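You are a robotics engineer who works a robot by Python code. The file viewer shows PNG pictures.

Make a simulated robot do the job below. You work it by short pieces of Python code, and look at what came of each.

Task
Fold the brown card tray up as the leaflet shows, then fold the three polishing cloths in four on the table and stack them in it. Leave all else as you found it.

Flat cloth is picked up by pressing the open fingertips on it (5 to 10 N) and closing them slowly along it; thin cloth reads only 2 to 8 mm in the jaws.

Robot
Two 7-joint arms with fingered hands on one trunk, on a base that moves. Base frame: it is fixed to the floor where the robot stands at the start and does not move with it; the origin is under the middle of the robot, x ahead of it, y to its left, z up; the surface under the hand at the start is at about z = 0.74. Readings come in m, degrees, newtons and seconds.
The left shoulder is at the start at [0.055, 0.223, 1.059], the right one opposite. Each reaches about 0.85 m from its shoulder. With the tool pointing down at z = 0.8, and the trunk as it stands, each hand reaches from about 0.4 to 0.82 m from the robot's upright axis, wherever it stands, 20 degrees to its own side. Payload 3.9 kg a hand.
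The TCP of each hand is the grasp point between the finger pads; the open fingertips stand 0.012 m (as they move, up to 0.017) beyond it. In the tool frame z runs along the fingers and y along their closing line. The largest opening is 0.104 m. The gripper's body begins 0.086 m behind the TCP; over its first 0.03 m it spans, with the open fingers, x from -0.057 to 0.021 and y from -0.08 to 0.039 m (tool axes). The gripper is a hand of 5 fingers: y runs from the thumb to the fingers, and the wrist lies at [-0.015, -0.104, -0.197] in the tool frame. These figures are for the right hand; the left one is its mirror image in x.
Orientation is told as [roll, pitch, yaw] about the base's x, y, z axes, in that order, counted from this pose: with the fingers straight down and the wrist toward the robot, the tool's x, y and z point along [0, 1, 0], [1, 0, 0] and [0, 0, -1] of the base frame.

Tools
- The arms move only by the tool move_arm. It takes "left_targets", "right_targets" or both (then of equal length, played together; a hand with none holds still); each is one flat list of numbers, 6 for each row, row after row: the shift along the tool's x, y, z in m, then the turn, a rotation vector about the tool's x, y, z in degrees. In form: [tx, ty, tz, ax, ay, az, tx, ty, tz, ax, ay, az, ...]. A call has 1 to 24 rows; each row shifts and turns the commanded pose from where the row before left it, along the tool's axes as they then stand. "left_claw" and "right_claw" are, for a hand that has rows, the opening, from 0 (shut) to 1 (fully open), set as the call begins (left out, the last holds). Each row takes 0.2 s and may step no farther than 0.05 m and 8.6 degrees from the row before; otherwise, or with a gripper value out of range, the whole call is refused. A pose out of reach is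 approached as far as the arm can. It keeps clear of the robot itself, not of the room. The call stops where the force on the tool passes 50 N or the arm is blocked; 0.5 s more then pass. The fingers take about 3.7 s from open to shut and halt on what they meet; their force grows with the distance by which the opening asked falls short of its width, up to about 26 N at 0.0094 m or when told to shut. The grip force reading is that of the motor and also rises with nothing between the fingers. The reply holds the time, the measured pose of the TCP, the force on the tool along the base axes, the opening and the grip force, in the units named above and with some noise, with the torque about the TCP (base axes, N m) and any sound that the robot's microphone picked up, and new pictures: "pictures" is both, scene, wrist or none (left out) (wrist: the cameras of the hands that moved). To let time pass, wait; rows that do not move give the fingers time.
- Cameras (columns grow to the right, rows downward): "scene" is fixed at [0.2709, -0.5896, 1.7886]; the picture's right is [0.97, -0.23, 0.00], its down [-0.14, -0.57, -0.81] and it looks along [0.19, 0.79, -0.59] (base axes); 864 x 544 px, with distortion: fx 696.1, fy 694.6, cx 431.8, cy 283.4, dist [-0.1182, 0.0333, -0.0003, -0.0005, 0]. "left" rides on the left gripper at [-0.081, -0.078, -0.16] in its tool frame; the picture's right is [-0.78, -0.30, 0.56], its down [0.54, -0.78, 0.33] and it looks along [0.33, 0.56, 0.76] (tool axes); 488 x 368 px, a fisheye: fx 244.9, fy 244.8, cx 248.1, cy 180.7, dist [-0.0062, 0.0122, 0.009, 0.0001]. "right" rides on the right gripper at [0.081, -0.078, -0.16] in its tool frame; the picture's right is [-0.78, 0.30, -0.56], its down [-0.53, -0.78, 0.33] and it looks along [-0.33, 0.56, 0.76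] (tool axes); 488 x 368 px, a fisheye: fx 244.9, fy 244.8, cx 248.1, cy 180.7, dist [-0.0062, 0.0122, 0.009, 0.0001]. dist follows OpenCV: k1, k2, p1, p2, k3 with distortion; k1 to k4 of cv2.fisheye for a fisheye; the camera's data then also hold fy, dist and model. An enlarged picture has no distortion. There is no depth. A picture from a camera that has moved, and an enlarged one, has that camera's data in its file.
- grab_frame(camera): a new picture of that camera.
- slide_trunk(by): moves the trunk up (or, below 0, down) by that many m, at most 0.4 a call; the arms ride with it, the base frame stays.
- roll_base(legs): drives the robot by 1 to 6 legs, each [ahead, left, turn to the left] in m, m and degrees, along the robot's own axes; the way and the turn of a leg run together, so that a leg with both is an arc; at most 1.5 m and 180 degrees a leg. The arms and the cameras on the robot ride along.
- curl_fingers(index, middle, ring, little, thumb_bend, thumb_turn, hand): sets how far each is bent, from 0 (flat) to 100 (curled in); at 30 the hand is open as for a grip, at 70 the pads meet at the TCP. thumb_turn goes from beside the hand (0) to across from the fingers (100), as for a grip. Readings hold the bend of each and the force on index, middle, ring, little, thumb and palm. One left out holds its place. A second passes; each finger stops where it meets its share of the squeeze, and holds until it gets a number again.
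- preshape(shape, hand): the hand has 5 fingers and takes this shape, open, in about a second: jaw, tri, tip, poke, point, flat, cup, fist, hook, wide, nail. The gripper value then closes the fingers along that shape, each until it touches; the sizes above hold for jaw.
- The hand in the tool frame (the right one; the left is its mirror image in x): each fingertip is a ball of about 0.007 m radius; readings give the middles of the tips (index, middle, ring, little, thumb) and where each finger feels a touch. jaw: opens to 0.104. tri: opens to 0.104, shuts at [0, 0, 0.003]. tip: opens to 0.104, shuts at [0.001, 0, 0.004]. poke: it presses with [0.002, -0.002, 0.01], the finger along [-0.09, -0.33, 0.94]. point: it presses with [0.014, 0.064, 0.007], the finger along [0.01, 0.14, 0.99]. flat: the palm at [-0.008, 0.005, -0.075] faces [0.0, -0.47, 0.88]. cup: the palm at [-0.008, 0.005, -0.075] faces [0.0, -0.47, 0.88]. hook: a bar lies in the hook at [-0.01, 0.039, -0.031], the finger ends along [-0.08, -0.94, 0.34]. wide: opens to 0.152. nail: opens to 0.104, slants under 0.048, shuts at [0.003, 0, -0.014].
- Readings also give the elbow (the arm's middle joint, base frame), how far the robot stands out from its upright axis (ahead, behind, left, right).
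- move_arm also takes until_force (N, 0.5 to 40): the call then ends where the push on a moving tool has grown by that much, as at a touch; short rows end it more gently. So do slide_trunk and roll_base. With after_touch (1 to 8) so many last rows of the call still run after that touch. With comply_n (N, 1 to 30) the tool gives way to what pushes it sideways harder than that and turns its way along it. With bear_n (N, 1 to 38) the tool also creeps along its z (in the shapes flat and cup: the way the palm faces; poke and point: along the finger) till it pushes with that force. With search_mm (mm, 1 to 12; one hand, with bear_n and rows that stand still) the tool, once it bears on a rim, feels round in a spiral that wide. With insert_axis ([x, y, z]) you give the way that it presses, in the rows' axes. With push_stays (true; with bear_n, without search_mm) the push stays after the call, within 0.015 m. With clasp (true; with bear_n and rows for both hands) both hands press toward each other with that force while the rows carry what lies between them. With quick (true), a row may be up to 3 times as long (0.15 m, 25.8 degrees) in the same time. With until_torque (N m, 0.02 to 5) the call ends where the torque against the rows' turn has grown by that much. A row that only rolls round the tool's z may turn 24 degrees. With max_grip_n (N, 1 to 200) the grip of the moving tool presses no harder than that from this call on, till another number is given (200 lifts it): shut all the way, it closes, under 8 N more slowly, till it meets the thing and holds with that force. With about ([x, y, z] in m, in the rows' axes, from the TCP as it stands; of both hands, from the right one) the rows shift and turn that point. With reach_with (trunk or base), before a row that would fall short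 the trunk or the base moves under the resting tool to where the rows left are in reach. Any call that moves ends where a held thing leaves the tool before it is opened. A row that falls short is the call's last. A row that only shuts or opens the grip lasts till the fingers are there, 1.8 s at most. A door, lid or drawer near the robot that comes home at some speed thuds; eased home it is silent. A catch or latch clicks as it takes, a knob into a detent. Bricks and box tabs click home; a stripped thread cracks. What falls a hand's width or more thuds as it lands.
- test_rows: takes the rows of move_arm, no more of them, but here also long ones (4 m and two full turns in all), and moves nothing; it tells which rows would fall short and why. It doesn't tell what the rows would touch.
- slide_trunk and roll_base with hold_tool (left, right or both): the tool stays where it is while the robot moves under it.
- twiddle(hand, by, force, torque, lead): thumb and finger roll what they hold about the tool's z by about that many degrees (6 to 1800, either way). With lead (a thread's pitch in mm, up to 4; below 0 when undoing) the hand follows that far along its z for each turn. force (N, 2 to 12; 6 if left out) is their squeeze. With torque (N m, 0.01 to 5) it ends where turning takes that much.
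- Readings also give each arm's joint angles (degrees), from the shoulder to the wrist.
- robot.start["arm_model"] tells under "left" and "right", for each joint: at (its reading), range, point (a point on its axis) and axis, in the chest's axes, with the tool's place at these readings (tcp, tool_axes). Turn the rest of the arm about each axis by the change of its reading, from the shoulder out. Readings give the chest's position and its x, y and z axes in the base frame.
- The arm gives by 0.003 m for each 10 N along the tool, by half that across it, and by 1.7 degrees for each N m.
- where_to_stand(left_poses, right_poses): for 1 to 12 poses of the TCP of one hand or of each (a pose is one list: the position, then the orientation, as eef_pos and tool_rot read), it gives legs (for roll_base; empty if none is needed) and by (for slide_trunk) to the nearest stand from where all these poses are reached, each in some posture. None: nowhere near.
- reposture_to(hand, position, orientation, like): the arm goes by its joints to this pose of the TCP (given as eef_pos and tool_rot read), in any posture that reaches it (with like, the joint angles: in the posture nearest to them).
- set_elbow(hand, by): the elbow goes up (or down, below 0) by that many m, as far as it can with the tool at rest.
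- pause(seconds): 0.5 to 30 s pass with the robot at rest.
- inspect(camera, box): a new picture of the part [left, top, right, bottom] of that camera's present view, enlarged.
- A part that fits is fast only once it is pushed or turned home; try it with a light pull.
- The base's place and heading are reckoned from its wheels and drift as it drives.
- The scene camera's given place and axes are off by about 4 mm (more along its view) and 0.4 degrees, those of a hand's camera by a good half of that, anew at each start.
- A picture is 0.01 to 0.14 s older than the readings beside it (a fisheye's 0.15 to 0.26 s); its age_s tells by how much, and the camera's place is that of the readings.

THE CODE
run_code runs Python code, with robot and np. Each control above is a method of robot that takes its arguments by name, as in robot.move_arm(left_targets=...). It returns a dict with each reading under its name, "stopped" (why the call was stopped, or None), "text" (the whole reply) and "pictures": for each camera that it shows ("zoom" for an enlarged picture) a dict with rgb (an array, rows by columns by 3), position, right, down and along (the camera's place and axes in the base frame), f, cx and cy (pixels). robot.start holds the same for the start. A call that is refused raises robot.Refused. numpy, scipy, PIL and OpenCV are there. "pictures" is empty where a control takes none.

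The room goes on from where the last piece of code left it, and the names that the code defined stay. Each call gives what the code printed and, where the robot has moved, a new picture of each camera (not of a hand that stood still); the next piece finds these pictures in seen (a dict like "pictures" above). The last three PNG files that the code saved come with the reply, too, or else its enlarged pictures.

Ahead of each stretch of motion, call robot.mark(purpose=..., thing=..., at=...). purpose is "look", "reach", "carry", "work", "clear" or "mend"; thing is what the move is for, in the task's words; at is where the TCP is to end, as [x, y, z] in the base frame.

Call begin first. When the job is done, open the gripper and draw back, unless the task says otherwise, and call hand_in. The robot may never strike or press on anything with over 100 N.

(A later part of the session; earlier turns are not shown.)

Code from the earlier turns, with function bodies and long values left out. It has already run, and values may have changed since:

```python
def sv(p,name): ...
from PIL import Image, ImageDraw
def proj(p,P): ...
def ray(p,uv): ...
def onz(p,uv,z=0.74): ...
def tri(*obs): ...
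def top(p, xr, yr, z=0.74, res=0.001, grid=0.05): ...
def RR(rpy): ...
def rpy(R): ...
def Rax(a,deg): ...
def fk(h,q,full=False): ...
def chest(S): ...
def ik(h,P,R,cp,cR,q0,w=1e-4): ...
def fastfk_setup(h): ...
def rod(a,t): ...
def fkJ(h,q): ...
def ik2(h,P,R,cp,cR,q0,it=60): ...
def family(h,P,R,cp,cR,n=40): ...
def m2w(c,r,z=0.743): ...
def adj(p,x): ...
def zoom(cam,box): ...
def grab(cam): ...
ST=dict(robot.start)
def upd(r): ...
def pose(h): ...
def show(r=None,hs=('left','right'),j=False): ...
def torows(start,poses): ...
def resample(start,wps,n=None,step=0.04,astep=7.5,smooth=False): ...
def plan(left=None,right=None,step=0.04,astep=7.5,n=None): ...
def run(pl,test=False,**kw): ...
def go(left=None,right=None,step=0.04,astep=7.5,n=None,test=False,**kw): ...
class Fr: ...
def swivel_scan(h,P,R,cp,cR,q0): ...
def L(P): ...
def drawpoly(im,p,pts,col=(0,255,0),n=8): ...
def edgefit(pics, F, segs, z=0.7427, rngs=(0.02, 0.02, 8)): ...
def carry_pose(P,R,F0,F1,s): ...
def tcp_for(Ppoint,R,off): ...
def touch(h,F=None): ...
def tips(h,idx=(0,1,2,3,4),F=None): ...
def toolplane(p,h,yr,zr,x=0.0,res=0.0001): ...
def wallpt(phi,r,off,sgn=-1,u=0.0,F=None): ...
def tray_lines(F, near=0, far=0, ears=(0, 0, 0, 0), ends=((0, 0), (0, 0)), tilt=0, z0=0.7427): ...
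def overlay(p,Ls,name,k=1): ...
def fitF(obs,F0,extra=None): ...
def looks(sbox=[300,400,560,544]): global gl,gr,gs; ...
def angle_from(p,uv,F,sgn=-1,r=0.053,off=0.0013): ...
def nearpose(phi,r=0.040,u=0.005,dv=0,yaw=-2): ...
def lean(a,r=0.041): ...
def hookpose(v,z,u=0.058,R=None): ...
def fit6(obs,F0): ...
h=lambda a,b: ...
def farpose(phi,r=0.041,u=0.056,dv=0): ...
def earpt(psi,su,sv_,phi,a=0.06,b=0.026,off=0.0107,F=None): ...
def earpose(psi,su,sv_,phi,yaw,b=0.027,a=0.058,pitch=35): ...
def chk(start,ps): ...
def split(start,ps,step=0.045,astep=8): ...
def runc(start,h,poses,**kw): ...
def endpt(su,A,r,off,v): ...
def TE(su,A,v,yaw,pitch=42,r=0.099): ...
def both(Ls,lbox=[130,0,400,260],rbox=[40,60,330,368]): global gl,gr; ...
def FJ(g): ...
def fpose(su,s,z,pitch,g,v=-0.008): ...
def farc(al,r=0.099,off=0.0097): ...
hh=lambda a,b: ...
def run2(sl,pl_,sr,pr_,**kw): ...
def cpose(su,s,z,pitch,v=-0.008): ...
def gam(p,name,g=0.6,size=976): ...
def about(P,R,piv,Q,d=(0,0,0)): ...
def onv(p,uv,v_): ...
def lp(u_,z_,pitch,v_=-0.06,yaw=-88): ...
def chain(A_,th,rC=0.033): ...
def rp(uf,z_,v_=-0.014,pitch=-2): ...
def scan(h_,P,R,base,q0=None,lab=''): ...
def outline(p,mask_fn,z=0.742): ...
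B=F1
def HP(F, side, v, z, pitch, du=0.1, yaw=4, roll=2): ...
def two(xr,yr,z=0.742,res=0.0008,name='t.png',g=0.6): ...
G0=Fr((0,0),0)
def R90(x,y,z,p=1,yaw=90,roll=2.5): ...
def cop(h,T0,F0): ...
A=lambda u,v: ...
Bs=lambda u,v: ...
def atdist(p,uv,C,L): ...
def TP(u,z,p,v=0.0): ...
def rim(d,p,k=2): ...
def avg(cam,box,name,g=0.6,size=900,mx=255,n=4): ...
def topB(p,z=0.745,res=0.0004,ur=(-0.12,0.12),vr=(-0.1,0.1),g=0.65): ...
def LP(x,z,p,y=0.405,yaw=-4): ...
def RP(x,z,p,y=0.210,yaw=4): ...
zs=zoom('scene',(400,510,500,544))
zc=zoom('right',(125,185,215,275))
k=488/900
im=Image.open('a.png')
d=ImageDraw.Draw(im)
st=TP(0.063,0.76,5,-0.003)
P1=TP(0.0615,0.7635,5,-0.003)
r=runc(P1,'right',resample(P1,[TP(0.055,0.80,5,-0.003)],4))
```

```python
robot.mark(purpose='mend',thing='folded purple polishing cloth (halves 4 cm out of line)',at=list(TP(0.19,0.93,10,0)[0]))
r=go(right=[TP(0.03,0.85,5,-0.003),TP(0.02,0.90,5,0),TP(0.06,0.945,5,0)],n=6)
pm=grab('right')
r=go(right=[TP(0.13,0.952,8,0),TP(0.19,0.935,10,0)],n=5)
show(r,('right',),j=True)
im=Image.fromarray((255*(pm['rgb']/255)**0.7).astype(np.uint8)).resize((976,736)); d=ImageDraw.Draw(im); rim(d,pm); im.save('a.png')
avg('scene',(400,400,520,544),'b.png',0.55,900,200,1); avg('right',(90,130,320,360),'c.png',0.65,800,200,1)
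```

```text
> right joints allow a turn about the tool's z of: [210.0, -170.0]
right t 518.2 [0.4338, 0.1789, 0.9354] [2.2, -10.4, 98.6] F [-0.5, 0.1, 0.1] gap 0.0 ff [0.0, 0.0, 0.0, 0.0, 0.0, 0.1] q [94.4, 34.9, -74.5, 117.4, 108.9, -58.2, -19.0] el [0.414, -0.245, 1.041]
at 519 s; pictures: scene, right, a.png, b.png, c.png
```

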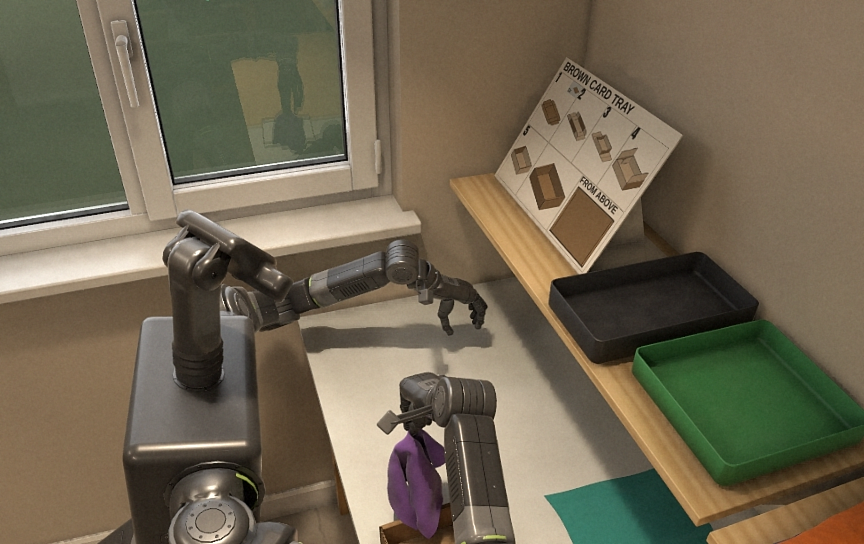

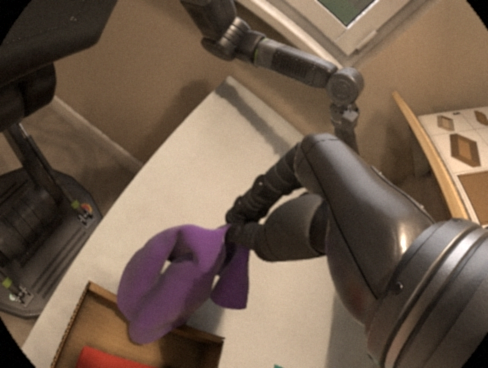

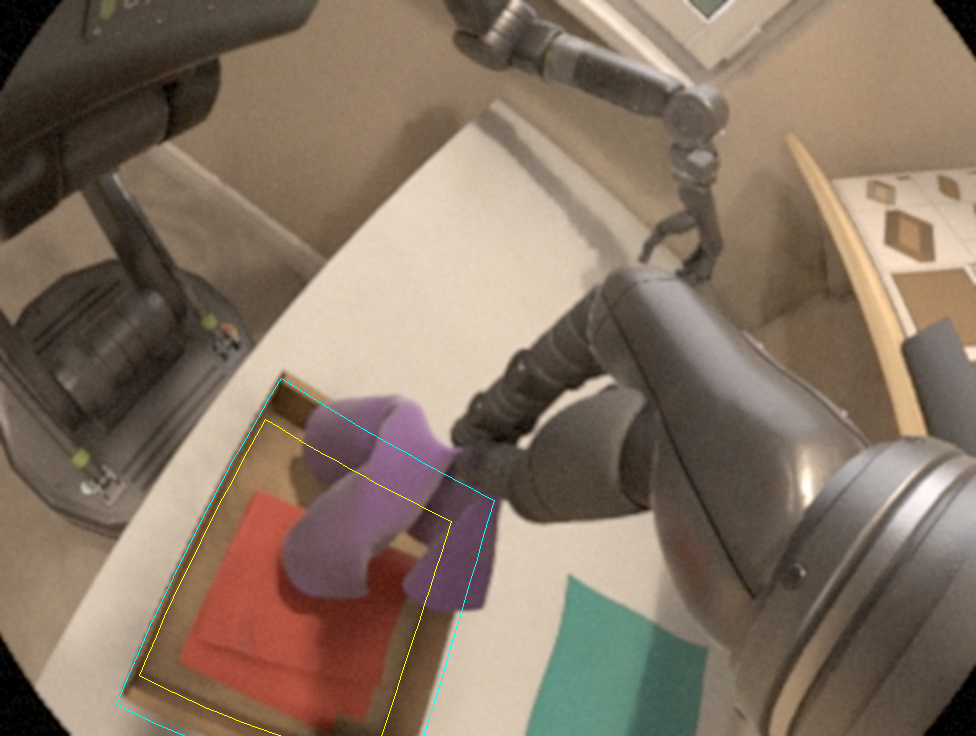

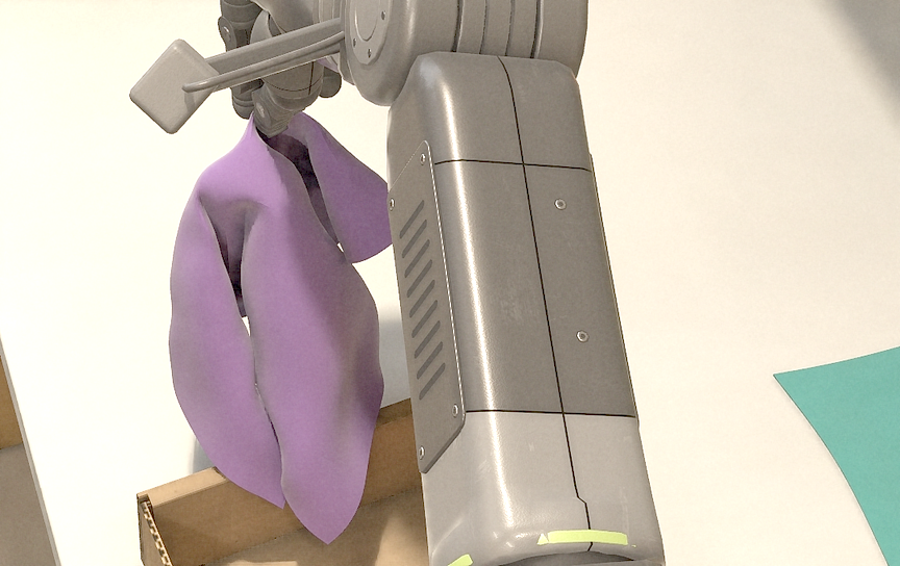

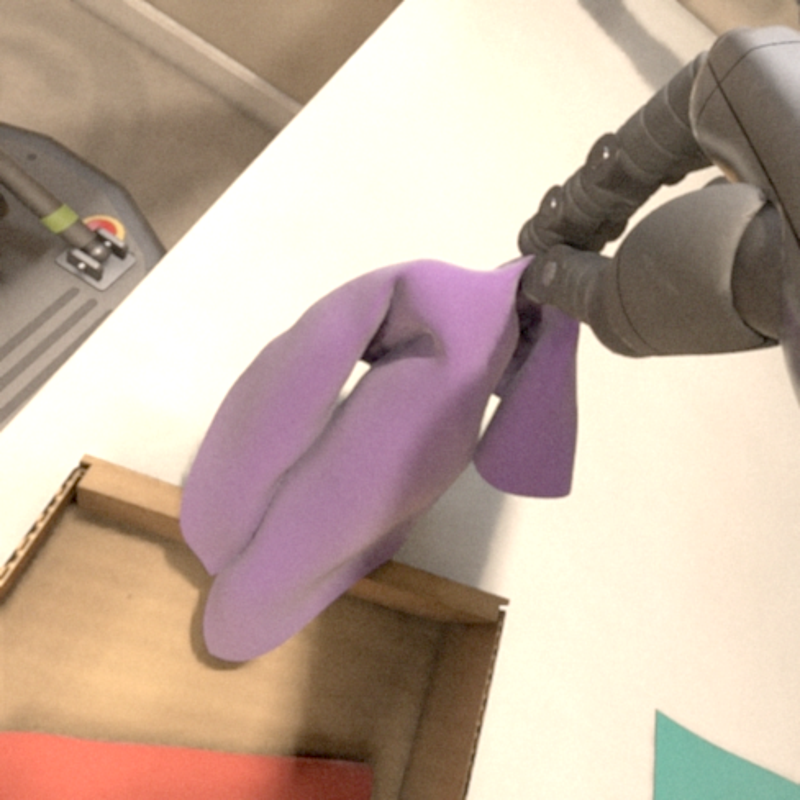

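```python
za=zoom('right',(90,130,320,360)); zb=zoom('scene',(400,400,520,544)); ka=488/800; kb=zb['rgb'].shape[1]/900
Pp=pose('right')[0]
for a_,b_ in (((213,573),(283,507)),((232,660),(328,543)),((405,275),(200,192)),((570,495),(392,243)),((362,360),(243,316))):
    X,e=tri(A(*a_),Bs(*b_)); print(X.round(3),B.l(X).round(3),np.round(e,4),round(np.linalg.norm(X-Pp),3))
avg('scene',(380,420,470,544),'b.png',0.6,1000,200,3); avg('right',(110,210,260,350),'c.png',0.6,900,200,3)
```

```text
[0.416 0.086 0.783] [ 0.101 -0.031  0.783] [0.0005 0.0005] 0.179
[0.436 0.068 0.779] [ 0.081 -0.014  0.779] [0.0035 0.0035] 0.192
[0.397 0.152 0.917] [ 0.17  -0.04   0.917] [0.0005 0.0005] 0.049
[0.478 0.131 0.895] [0.136 0.037 0.895] [0.0057 0.0057] 0.077
[0.416 0.166 0.812] [ 0.181 -0.019  0.812] [0.0012 0.0012] 0.125
at 519 s; pictures: b.png, c.png
```

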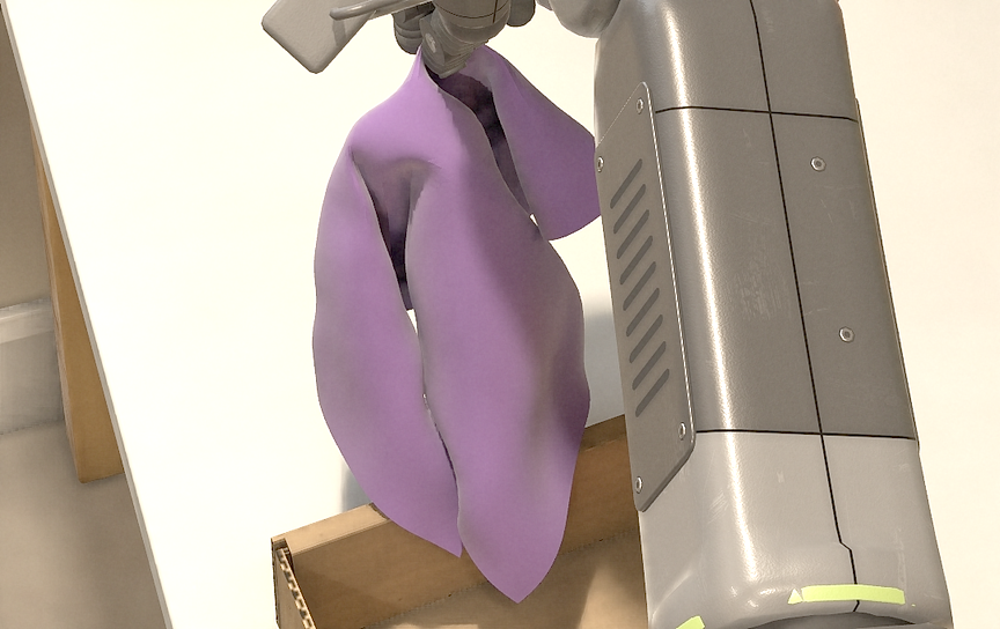

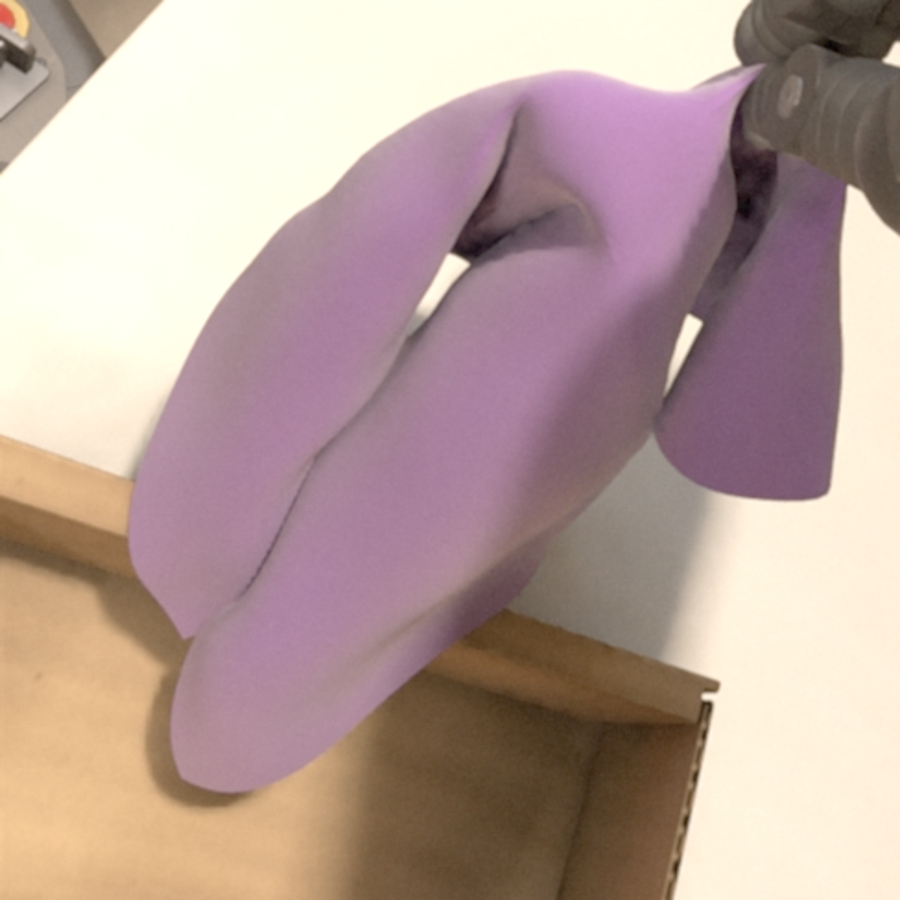

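```python
robot.mark(purpose='mend',thing='purple polishing cloth (fell open)',at=[0.50,0.32,0.975])
Rw=[R90(0.45,0.22,0.975,8,96),R90(0.50,0.32,0.975,5,90,0)]
t=go(right=Rw,n=6,test=True)
if 'every row' in t['text']:
    r=go(right=Rw,n=6); show(r,j=True)
    avg('scene',(370,320,520,470),'b.png',0.6,1000,220,1); avg('right',(90,130,320,360),'c.png',0.6,800,200,1)
```

```text
6 rows; test: every row is in reach
right fingertips at the last pose, as now bent (base frame): [[0.494, 0.322, 0.972], [0.508, 0.323, 0.971], [0.528, 0.319, 0.974], [0.543, 0.319, 0.987], [0.5, 0.313, 0.971]]
  > right joints allow a turn about the tool's z of: [120.0, -80.0]
left t 520.7 [0.6298, 0.5447, 0.814] [-2.3, -7.7, 1.9] F [-0.7, -0.8, 0.8] gap 0.0449 ff [0.0, 0.1, 0.1, 0.0, 0.1, 0.0] q [29.6, 52.5, -5.7, 106.5, 45.7, -72.3, 20.1] el [0.229, 0.633, 0.877]
right t 520.7 [0.5012, 0.3195, 0.9758] [-0.4, -4.7, 90.0] F [-0.4, -0.2, 0.1] gap 0.0 ff [0.0, 0.0, 0.0, 0.0, 0.0, 0.0] q [106.4, 7.4, -79.6, 89.9, 101.9, -59.6, -7.3] el [0.46, -0.096, 1.104]
at 523 s; pictures: scene, right, b.png, c.png
```

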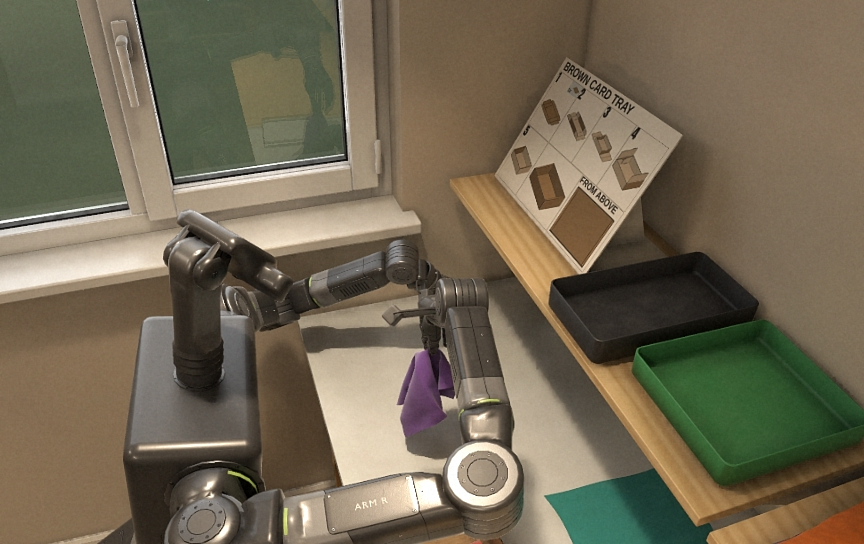

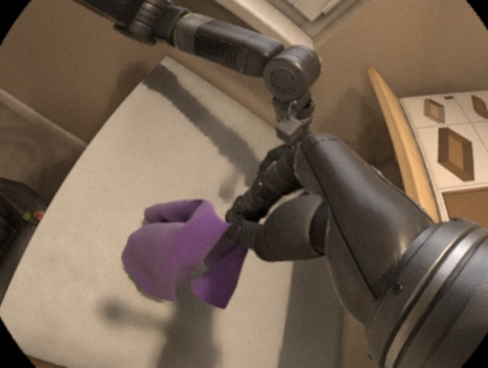

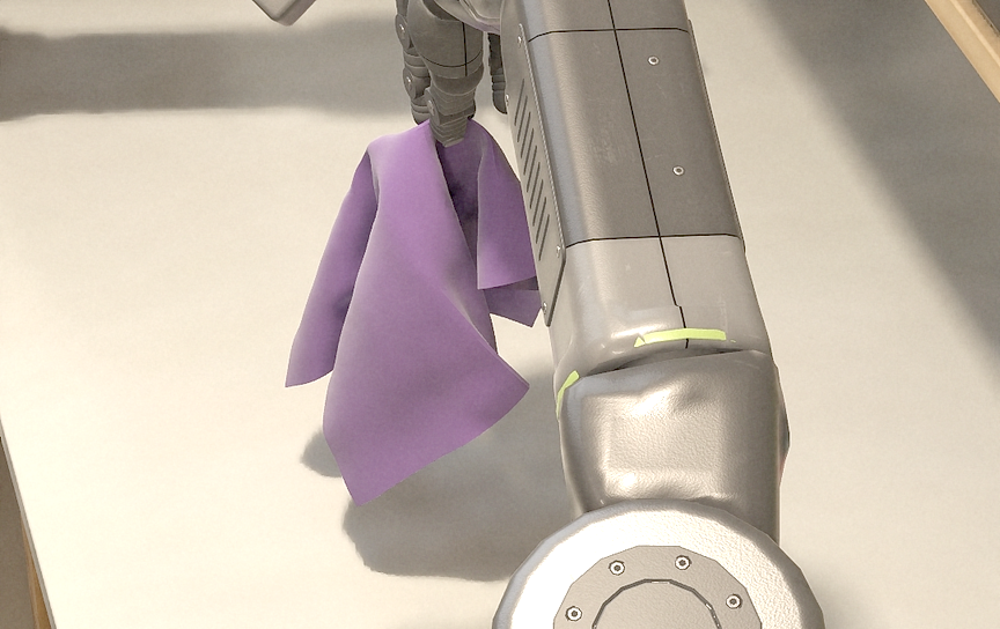

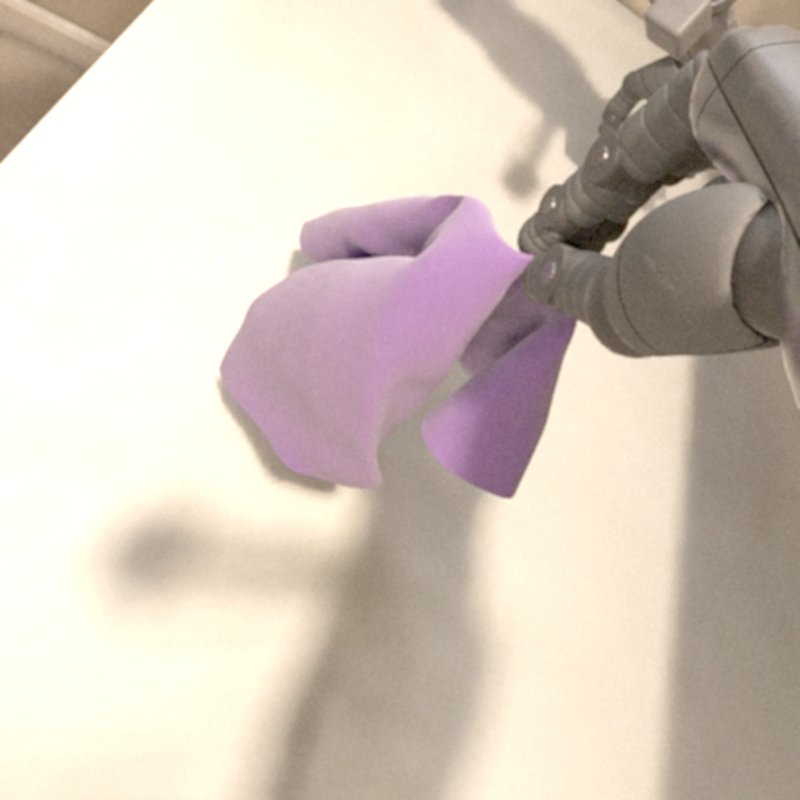

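```python
za=zoom('right',(90,130,320,360)); zb=zoom('scene',(370,320,520,470)); ka=488/800; kb=zb['rgb'].shape[1]/1000
Pp=pose('right')[0]
for a_,b_ in (((222,372),(358,505)),((297,472),(358,505)),((222,372),(325,430)),((382,485),(528,388)),((302,232),(288,386)),((512,497),(537,280)),((425,430),(480,288)),((462,365),(531,325))):
    X,e=tri(A(*a_),Bs(*b_)); print(a_,b_,X.round(3),np.round(e,4),round(np.linalg.norm(X-Pp),3))
gam(grab('left'),'a.png',0.6)
```

```text
(222, 372) (358, 505) [0.448 0.286 0.776] [0.0033 0.0033] 0.21
(297, 472) (358, 505) [0.466 0.253 0.82 ] [0.0225 0.0225] 0.173
(222, 372) (325, 430) [0.437 0.276 0.839] [0.0025 0.0025] 0.157
(382, 485) (528, 388) [0.518 0.259 0.86 ] [0.0048 0.0048] 0.132
(302, 232) (288, 386) [0.438 0.368 0.773] [0.0032 0.0032] 0.218
(512, 497) (537, 280) [0.527 0.259 0.929] [0.0037 0.0037] 0.081
(425, 430) (480, 288) [0.502 0.272 0.914] [0.0014 0.0014] 0.078
(462, 365) (531, 325) [0.54  0.322 0.832] [0.0019 0.0019] 0.149
at 524 s; pictures: a.png
```

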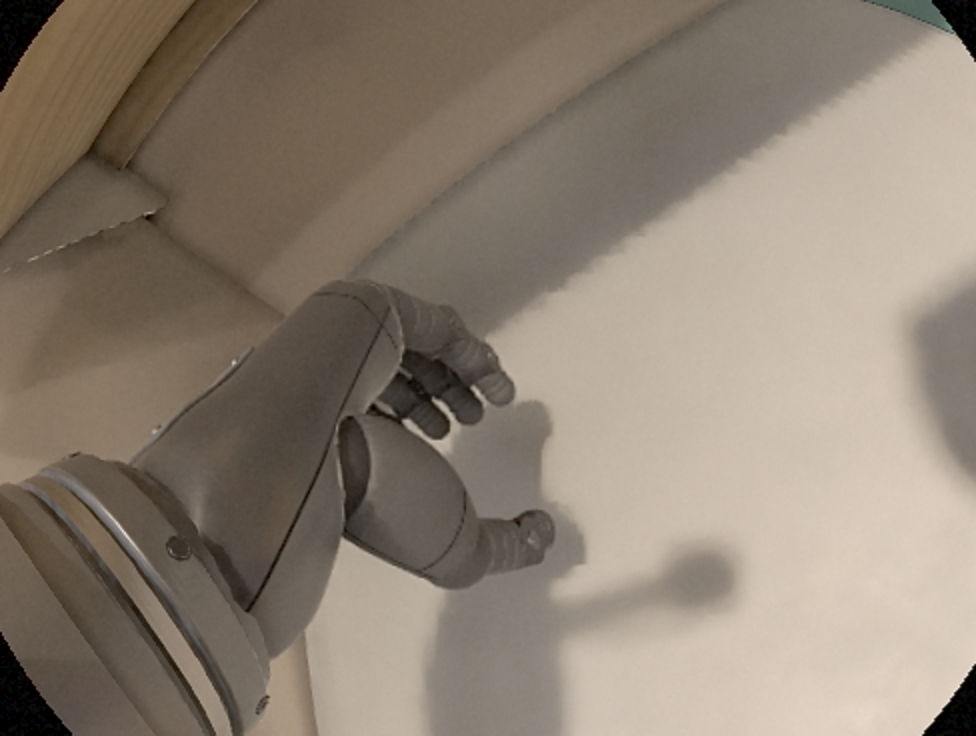

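```python
Rw=[R90(0.575,0.305,0.947,3,88,-10),R90(0.63,0.30,0.912,3,82,-18),R90(0.68,0.30,0.86,3,76,-24),R90(0.715,0.30,0.805,3,72,-26),R90(0.725,0.30,0.785,3,70,-26)]
robot.mark(purpose='mend',thing='purple polishing cloth (spread out again)',at=list(Rw[-1][0]))
t=go(right=Rw,n=14,test=True)
for P_,R_ in Rw: print((P_+R_@np.array([-0.015,-0.104,-0.197])).round(3),(P_+R_@np.array([-0.058,0.04,-0.12])).round(3))
```

```text
14 rows; test: every row is in reach
right fingertips at the last pose, as now bent (base frame): [[0.721, 0.305, 0.777], [0.733, 0.3, 0.782], [0.747, 0.291, 0.795], [0.754, 0.289, 0.813], [0.723, 0.295, 0.779]]
[0.552 0.192 1.138] [0.612 0.337 1.077]
[0.568 0.194 1.098] [0.653 0.33  1.046]
[0.588 0.206 1.04 ] [0.692 0.331 0.995]
[0.611 0.215 0.983] [0.725 0.332 0.94 ]
[0.618 0.218 0.963] [0.736 0.331 0.92 ]
at 524 s; pictures: scene
```

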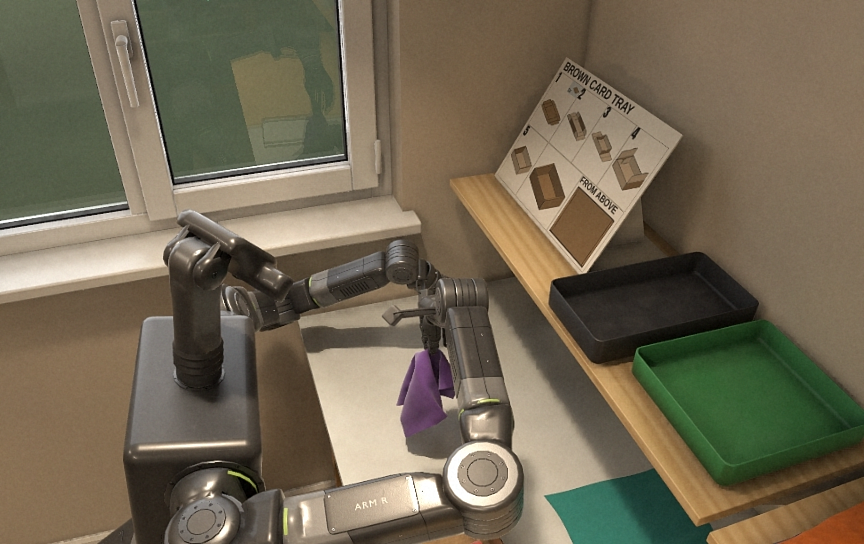

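```python
Rw=[R90(0.572,0.305,0.947,3,88,-10),R90(0.62,0.30,0.912,3,82,-19),R90(0.672,0.30,0.855,3,76,-25),R90(0.712,0.30,0.803,3,72,-26),R90(0.725,0.30,0.785,3,70,-26)]
r=go(right=Rw,n=14); show(r,j=True)
avg('scene',(420,350,600,490),'b.png',0.6,1000,220,1); two((0.45,0.80),(0.15,0.50))
```

```text
> right joints allow a turn about the tool's z of: [90.0, -40.0]
left t 527.1 [0.6297, 0.5445, 0.8142] [-2.4, -7.7, 1.9] F [-0.6, -0.5, 0.5] gap 0.0449 ff [0.0, 0.1, 0.0, 0.0, 0.0, 0.0] q [29.5, 52.5, -5.7, 106.5, 45.6, -72.2, 20.1] el [0.228, 0.633, 0.878]
right t 527.1 [0.7241, 0.3, 0.7833] [-25.9, -3.1, 70.0] F [-0.8, 0.6, 0.6] gap 0.0 ff [0.0, 0.1, 0.1, 0.1, 0.0, 0.0] q [92.5, -2.5, -98.9, 59.6, 63.0, -37.2, -1.0] el [0.46, -0.039, 1.02]
at 527 s; pictures: scene, right, b.png, t.png
```

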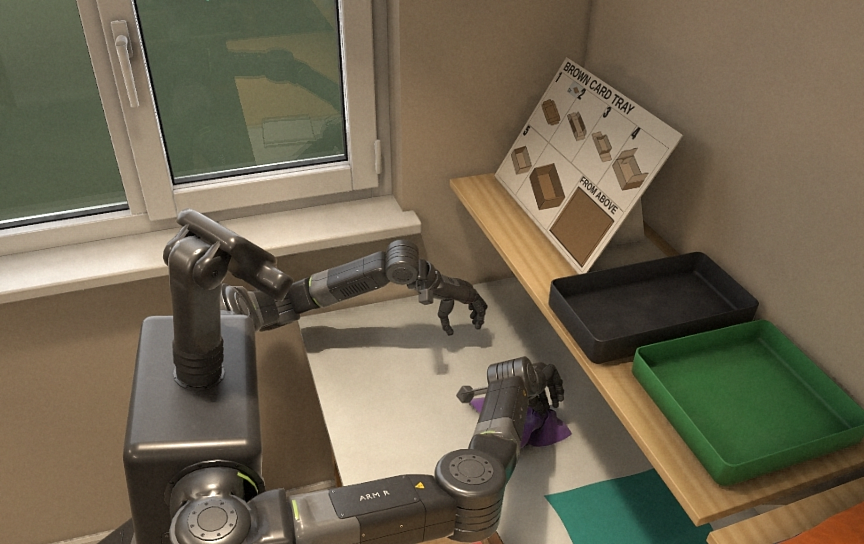

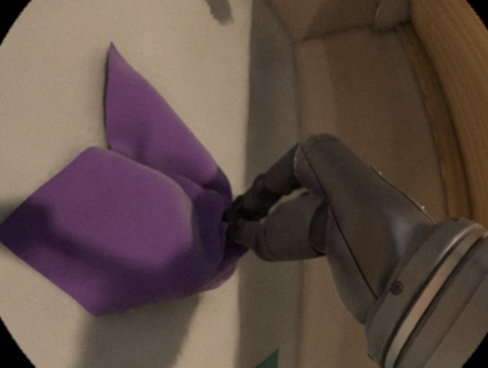

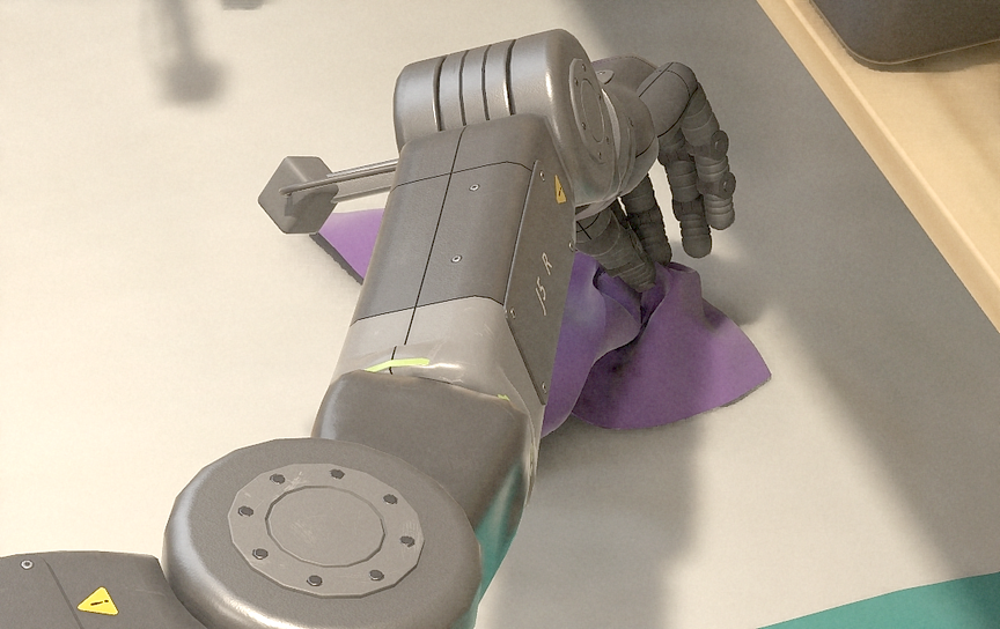

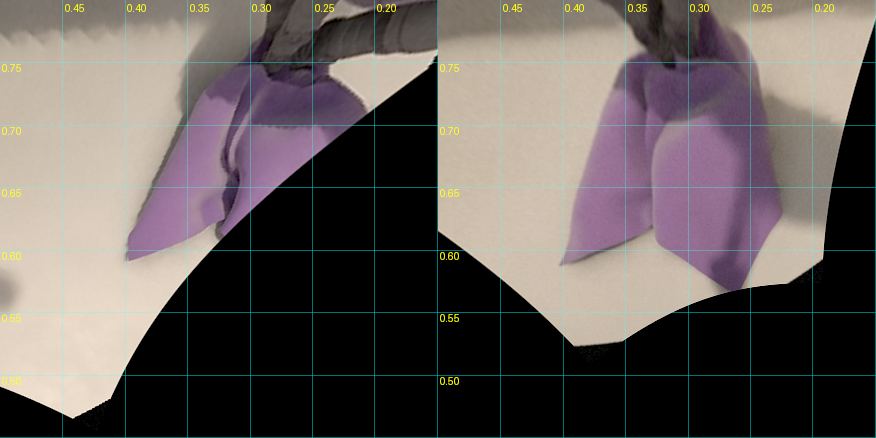

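```python
avg('left',(380,130,488,290),'a.png',0.5,800,170,3)
avg('right',(70,20,190,160),'b.png',0.5,800,170,3)
avg('right',(0,140,150,330),'c.png',0.5,800,170,3)
```

```text
at 527 s; pictures: a.png, b.png, c.png
```

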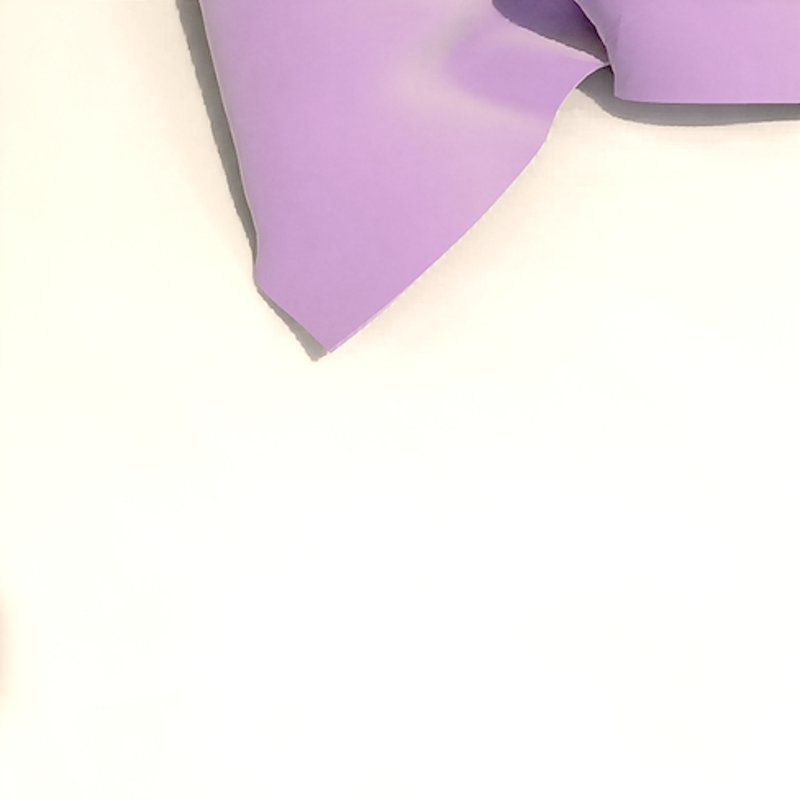

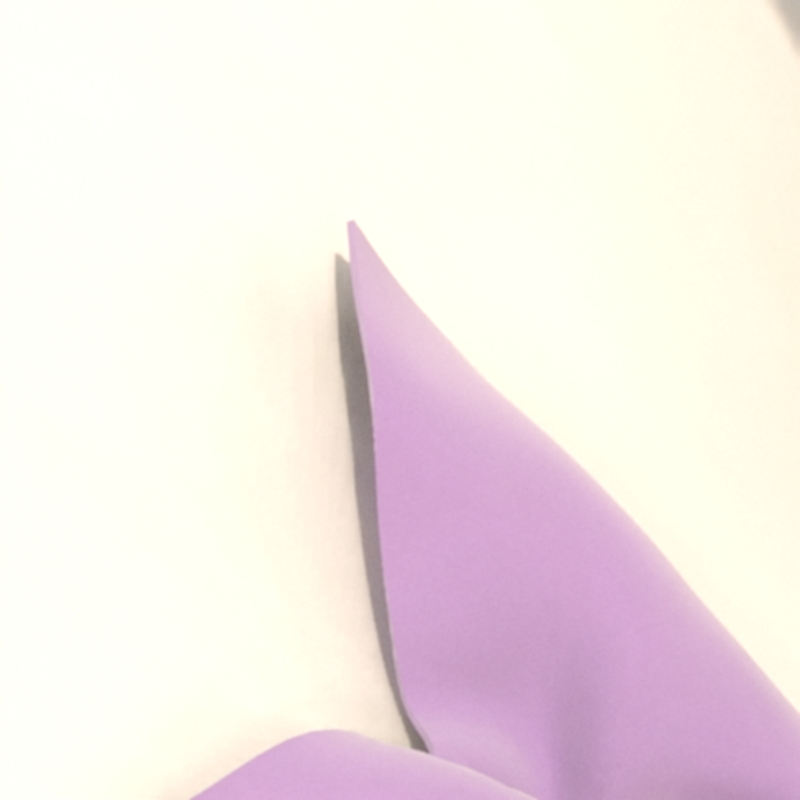

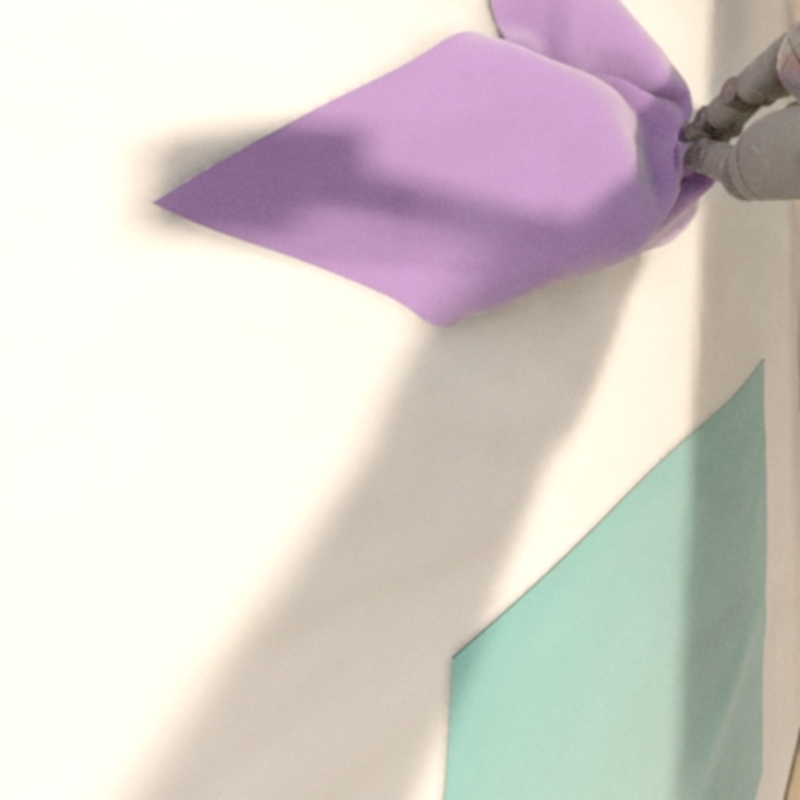

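```python
def LQ(x,y,z,yaw,p=0,roll=-3): return (np.array([x,y,z]),G0.R(yaw,p,roll))
def RQ(x,y,z,yaw,p=0,roll=3): return (np.array([x,y,z]),G0.R(yaw,p,roll))
robot.mark(purpose='mend',thing='purple polishing cloth (take it by two corners)',at=[0.587,0.272,0.755])
sr=R90(0.725,0.30,0.785,3,70,-26); sl=pose('left')
pR=[sr]*2+[R90(0.725,0.30,0.79,3,70,-26)]+resample(R90(0.725,0.30,0.79,3,70,-26),[R90(0.715,0.295,0.825,3,66,-22),RQ(0.63,0.265,0.82,40,3,-5),RQ(0.587,0.268,0.785,30)],11)
pL=[sl]*6+resample(sl,[LQ(0.62,0.42,0.80,-28,2),LQ(0.616,0.386,0.785,-35,-0.5)],8)
t=robot.test_rows(left_targets=torows(sl,pL),right_targets=torows(sr,pR)); print(t['text'][:250])
if 'every row' in t['text']:
    r=run2(sl,pL,sr,pR,left_claw=0.22,right_claw=0.22); show(r,j=True)
    two((0.50,0.82),(0.17,0.47),res=0.0006)
```

```text
every row is in reach
left fingertips at the last pose, as now bent (base frame): [[0.638, 0.364, 0.781], [0.648, 0.378, 0.78], [0.658, 0.392, 0.783], [0.668, 0.403, 0.794], [0.591, 0.404, 0.782]]
right fingertips at the last pose, as now bent (base 
  > left joints allow a turn about the tool's z of: [170.0, -80.0]
  > right joints allow a turn about the tool's z of: [100.0, -120.0]
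left t 531.4 [0.6165, 0.3861, 0.7842] [-2.7, 0.5, -35.0] F [-0.9, -0.1, 0.3] gap 0.0222 ff [0.0, 0.0, 0.0, 0.0, 0.0, 0.1] q [43.4, 42.1, -23.9, 103.1, 59.6, -79.0, -3.7] el [0.294, 0.588, 0.865]
right t 531.4 [0.5864, 0.2685, 0.784] [3.3, -0.2, 29.9] F [0.1, 0.4, 0.3] gap 0.0252 ff [0.0, 0.1, 0.1, 0.1, 0.0, 0.1] q [84.5, 9.3, -87.2, 93.4, 46.1, -67.6, 60.2] el [0.452, -0.106, 0.98]
at 531 s; pictures: scene, right, left, t.png
```

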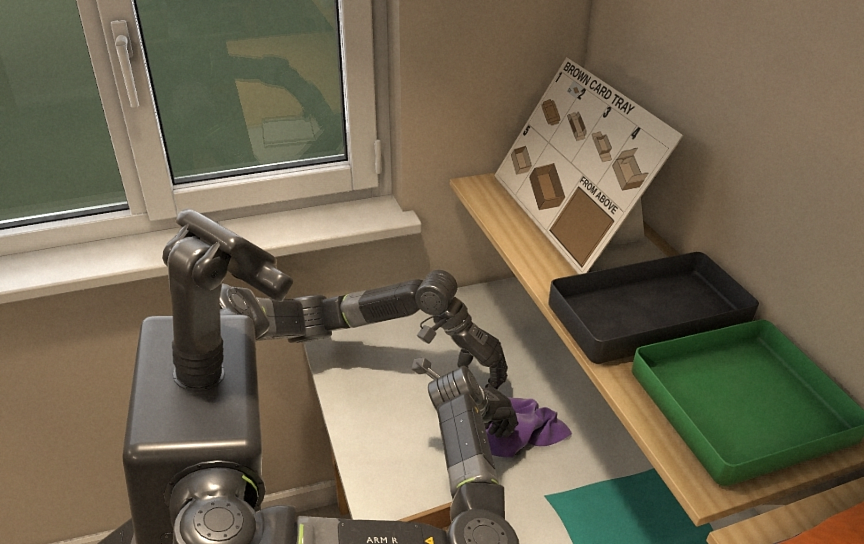

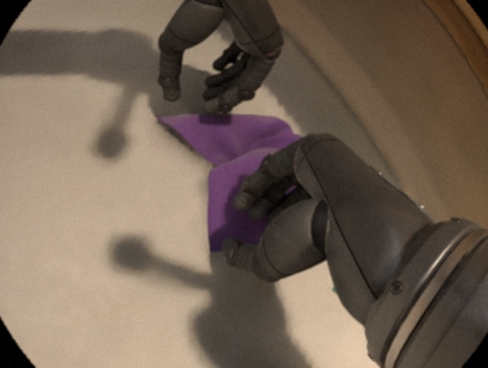

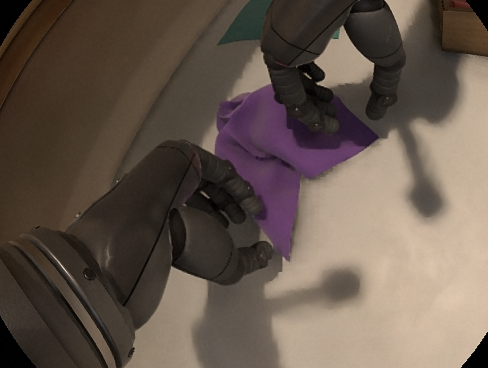

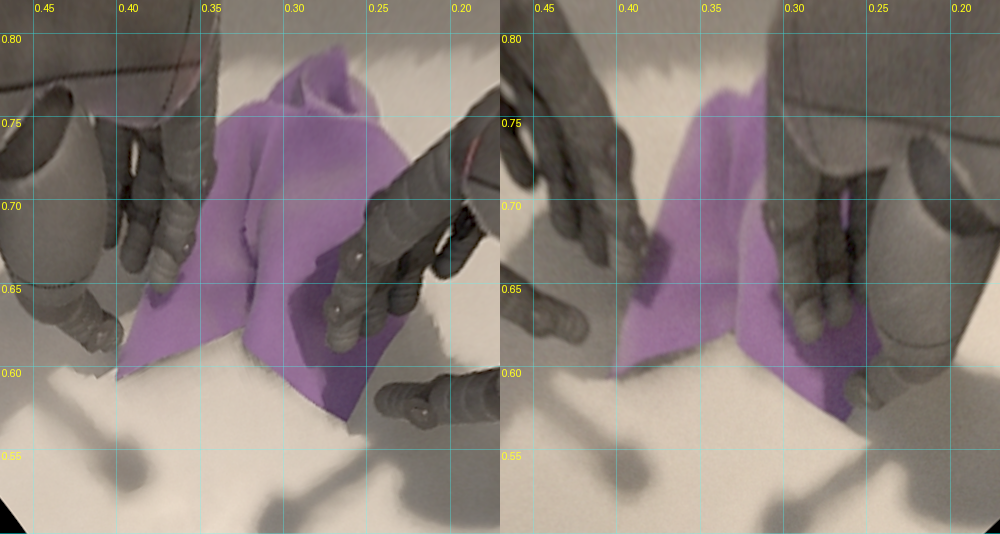

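```python
r=go(left=[LQ(0.6165,0.381,0.757,-35,-0.3)],right=[RQ(0.592,0.272,0.757,30,0)],n=3)
Z0={s:(np.array(ST[s+'_torque']),np.array(ST[s+'_force'])) for s in ('left','right')}; print(Z0)
r=upd(robot.move_arm(left_targets=[0.0]*6*4,right_targets=[0.0]*6*4,bear_n=6)); show(r)
for s in Z0: print(s,cop(s,*Z0[s]),ST[s+'_fingertips'])
two((0.52,0.70),(0.22,0.45),res=0.0005)
```

```text
{'left': (array([ 0.03, -0.07,  0.04]), array([-0.6, -0.1,  0.4])), 'right': (array([-0.01, -0.05, -0.02]), array([-0.5, -0.1,  0.2]))}
  > left joints allow a turn about the tool's z of: [160.0, -80.0]
  > right joints allow a turn about the tool's z of: [90.0, -110.0]
left t 533.8 [0.6175, 0.3805, 0.7526] [-2.7, 0.1, -34.9] F [-0.1, 0.1, 5.5] gap 0.0226 ff [0.1, 0.0, 0.0, 0.1, 0.1, 0.0]
right t 533.8 [0.5912, 0.2733, 0.7518] [3.1, -0.2, 30.1] F [0.5, -0.2, 5.4] gap 0.0201 ff [0.0, 0.1, 0.1, 0.0, 0.0, 0.0]
left (np.float64(5.1), 'cop x,y', array([0.0139, 0.0167])) [[-0.0057, 0.0183, 0.0046], [0.0109, 0.0181, 0.0033], [0.0274, 0.0189, 0.0], [0.0419, 0.021, -0.0116], [0.0004, -0.0199, 0.0029]]
right (np.float64(5.2), 'cop x,y', array([ 0.    , -0.0001])) [[0.0068, 0.0159, 0.003], [-0.0108, 0.0163, 0.0029], [-0.0266, 0.0135, 0.0002], [-0.043, 0.0134, -0.0118], [0.001, -0.0143, 0.002]]
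at 534 s; pictures: scene, right, left, t.png
```

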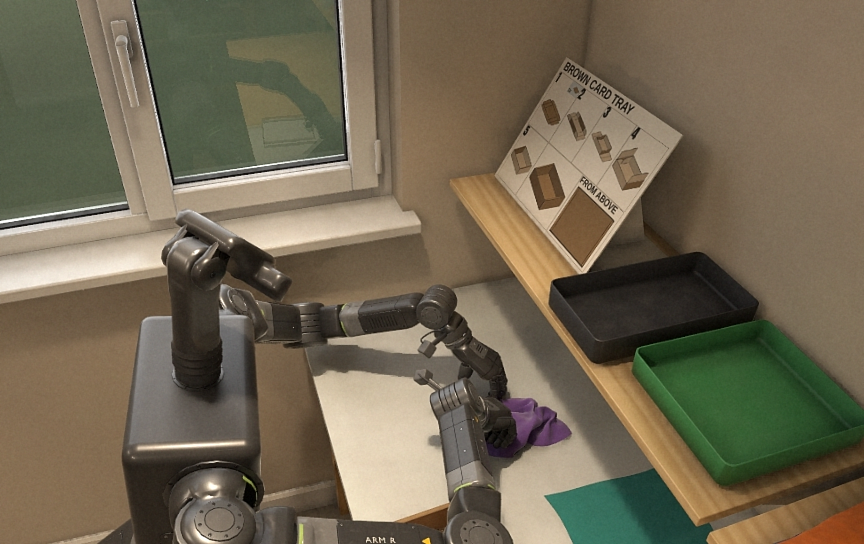

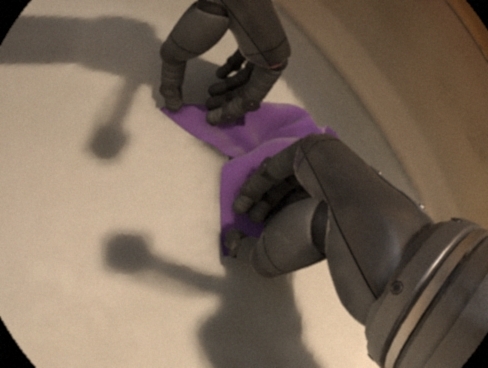

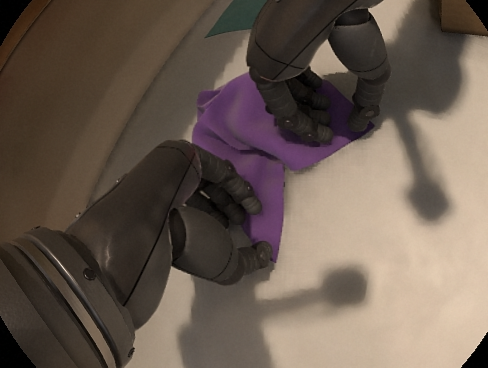

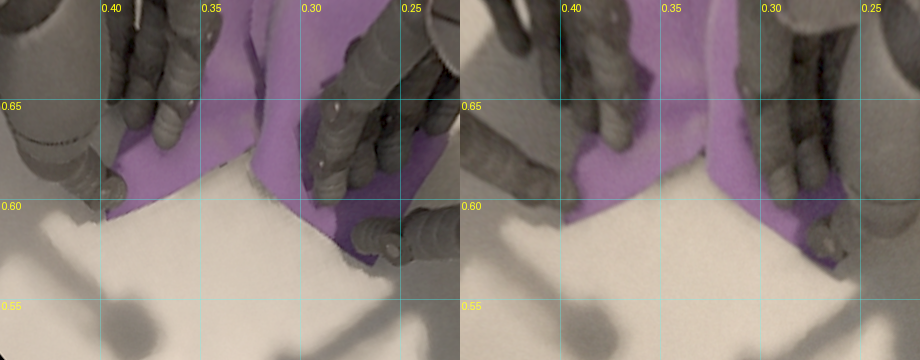

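```python
r=upd(robot.move_arm(left_targets=[0,0,0,-2,0,0]+[0.0]*6*6,right_targets=[0.0]*6*7,bear_n=6,left_claw=0.0,right_claw=0.0)); show(r)
for s in Z0: print(s,ST[s+'_fingertips'])
sl=pose('left'); sl=(sl[0]-np.array([0,0,0.002]),sl[1]); sr=pose('right'); sr=(sr[0]-np.array([0,0,0.002]),sr[1])
robot.mark(purpose='mend',thing='purple polishing cloth (shake out by two corners)',at=[0.59,0.41,0.80])
r=run2(sl,resample(sl,[LQ(0.613,0.385,0.775,-32,2),LQ(0.595,0.415,0.805,-20,4)],5),sr,resample(sr,[RQ(0.591,0.27,0.775,28,2),RQ(0.59,0.235,0.805,20,4)],5)); show(r)
avg('right',(0,20,300,300),'a.png',0.55,900,200,1)
```

```text
STOPPED: stopped in row 3 (right hand): the held thing left the tool; the commanded pose is now the measured one
  > left joints allow a turn about the tool's z of: [170.0, -90.0]
  > right joints allow a turn about the tool's z of: [90.0, -110.0]
  > stopped in row 3 (right hand): the held thing left the tool; the commanded pose is now the measured one
left t 535.0 [0.6179, 0.3811, 0.7534] [-2.7, -2.1, -34.9] F [-0.2, -0.4, 2.6] gap 0.0 ff [0.0, 0.1, 0.0, 0.0, 0.0, 0.1]
right t 535.0 [0.5914, 0.2734, 0.7524] [3.1, 0.0, 30.0] F [0.0, 0.0, 6.2] gap 0.0024 ff [0.1, 0.0, 0.0, 0.1, 0.0, 0.1]
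left [[-0.0055, 0.0064, 0.0033], [0.011, 0.0055, 0.0035], [0.028, 0.0046, 0.0], [0.0423, 0.0077, -0.0122], [0.0, -0.0069, 0.0038]]
right [[0.0055, 0.0102, 0.0035], [-0.0115, 0.0083, 0.0035], [-0.0267, 0.0059, 0.0003], [-0.0432, 0.0078, -0.0129], [-0.0001, -0.0063, 0.003]]
  > left joints allow a turn about the tool's z of: [190.0, -140.0]
  > right joints allow a turn about the tool's z of: [130.0, -160.0]
left t 537.0 [0.5946, 0.4155, 0.8059] [-2.8, -3.9, -19.9] F [-0.9, -0.5, 0.3] gap 0.0 ff [0.0, 0.0, 0.1, 0.0, 0.0, 0.0]
right t 537.0 [0.5898, 0.2346, 0.8047] [2.8, -4.0, 20.2] F [-0.1, 0.2, 0.2] gap 0.0 ff [0.1, 0.1, 0.0, 0.0, 0.0, 0.0]
at 537 s; pictures: scene, right, left, a.png
```

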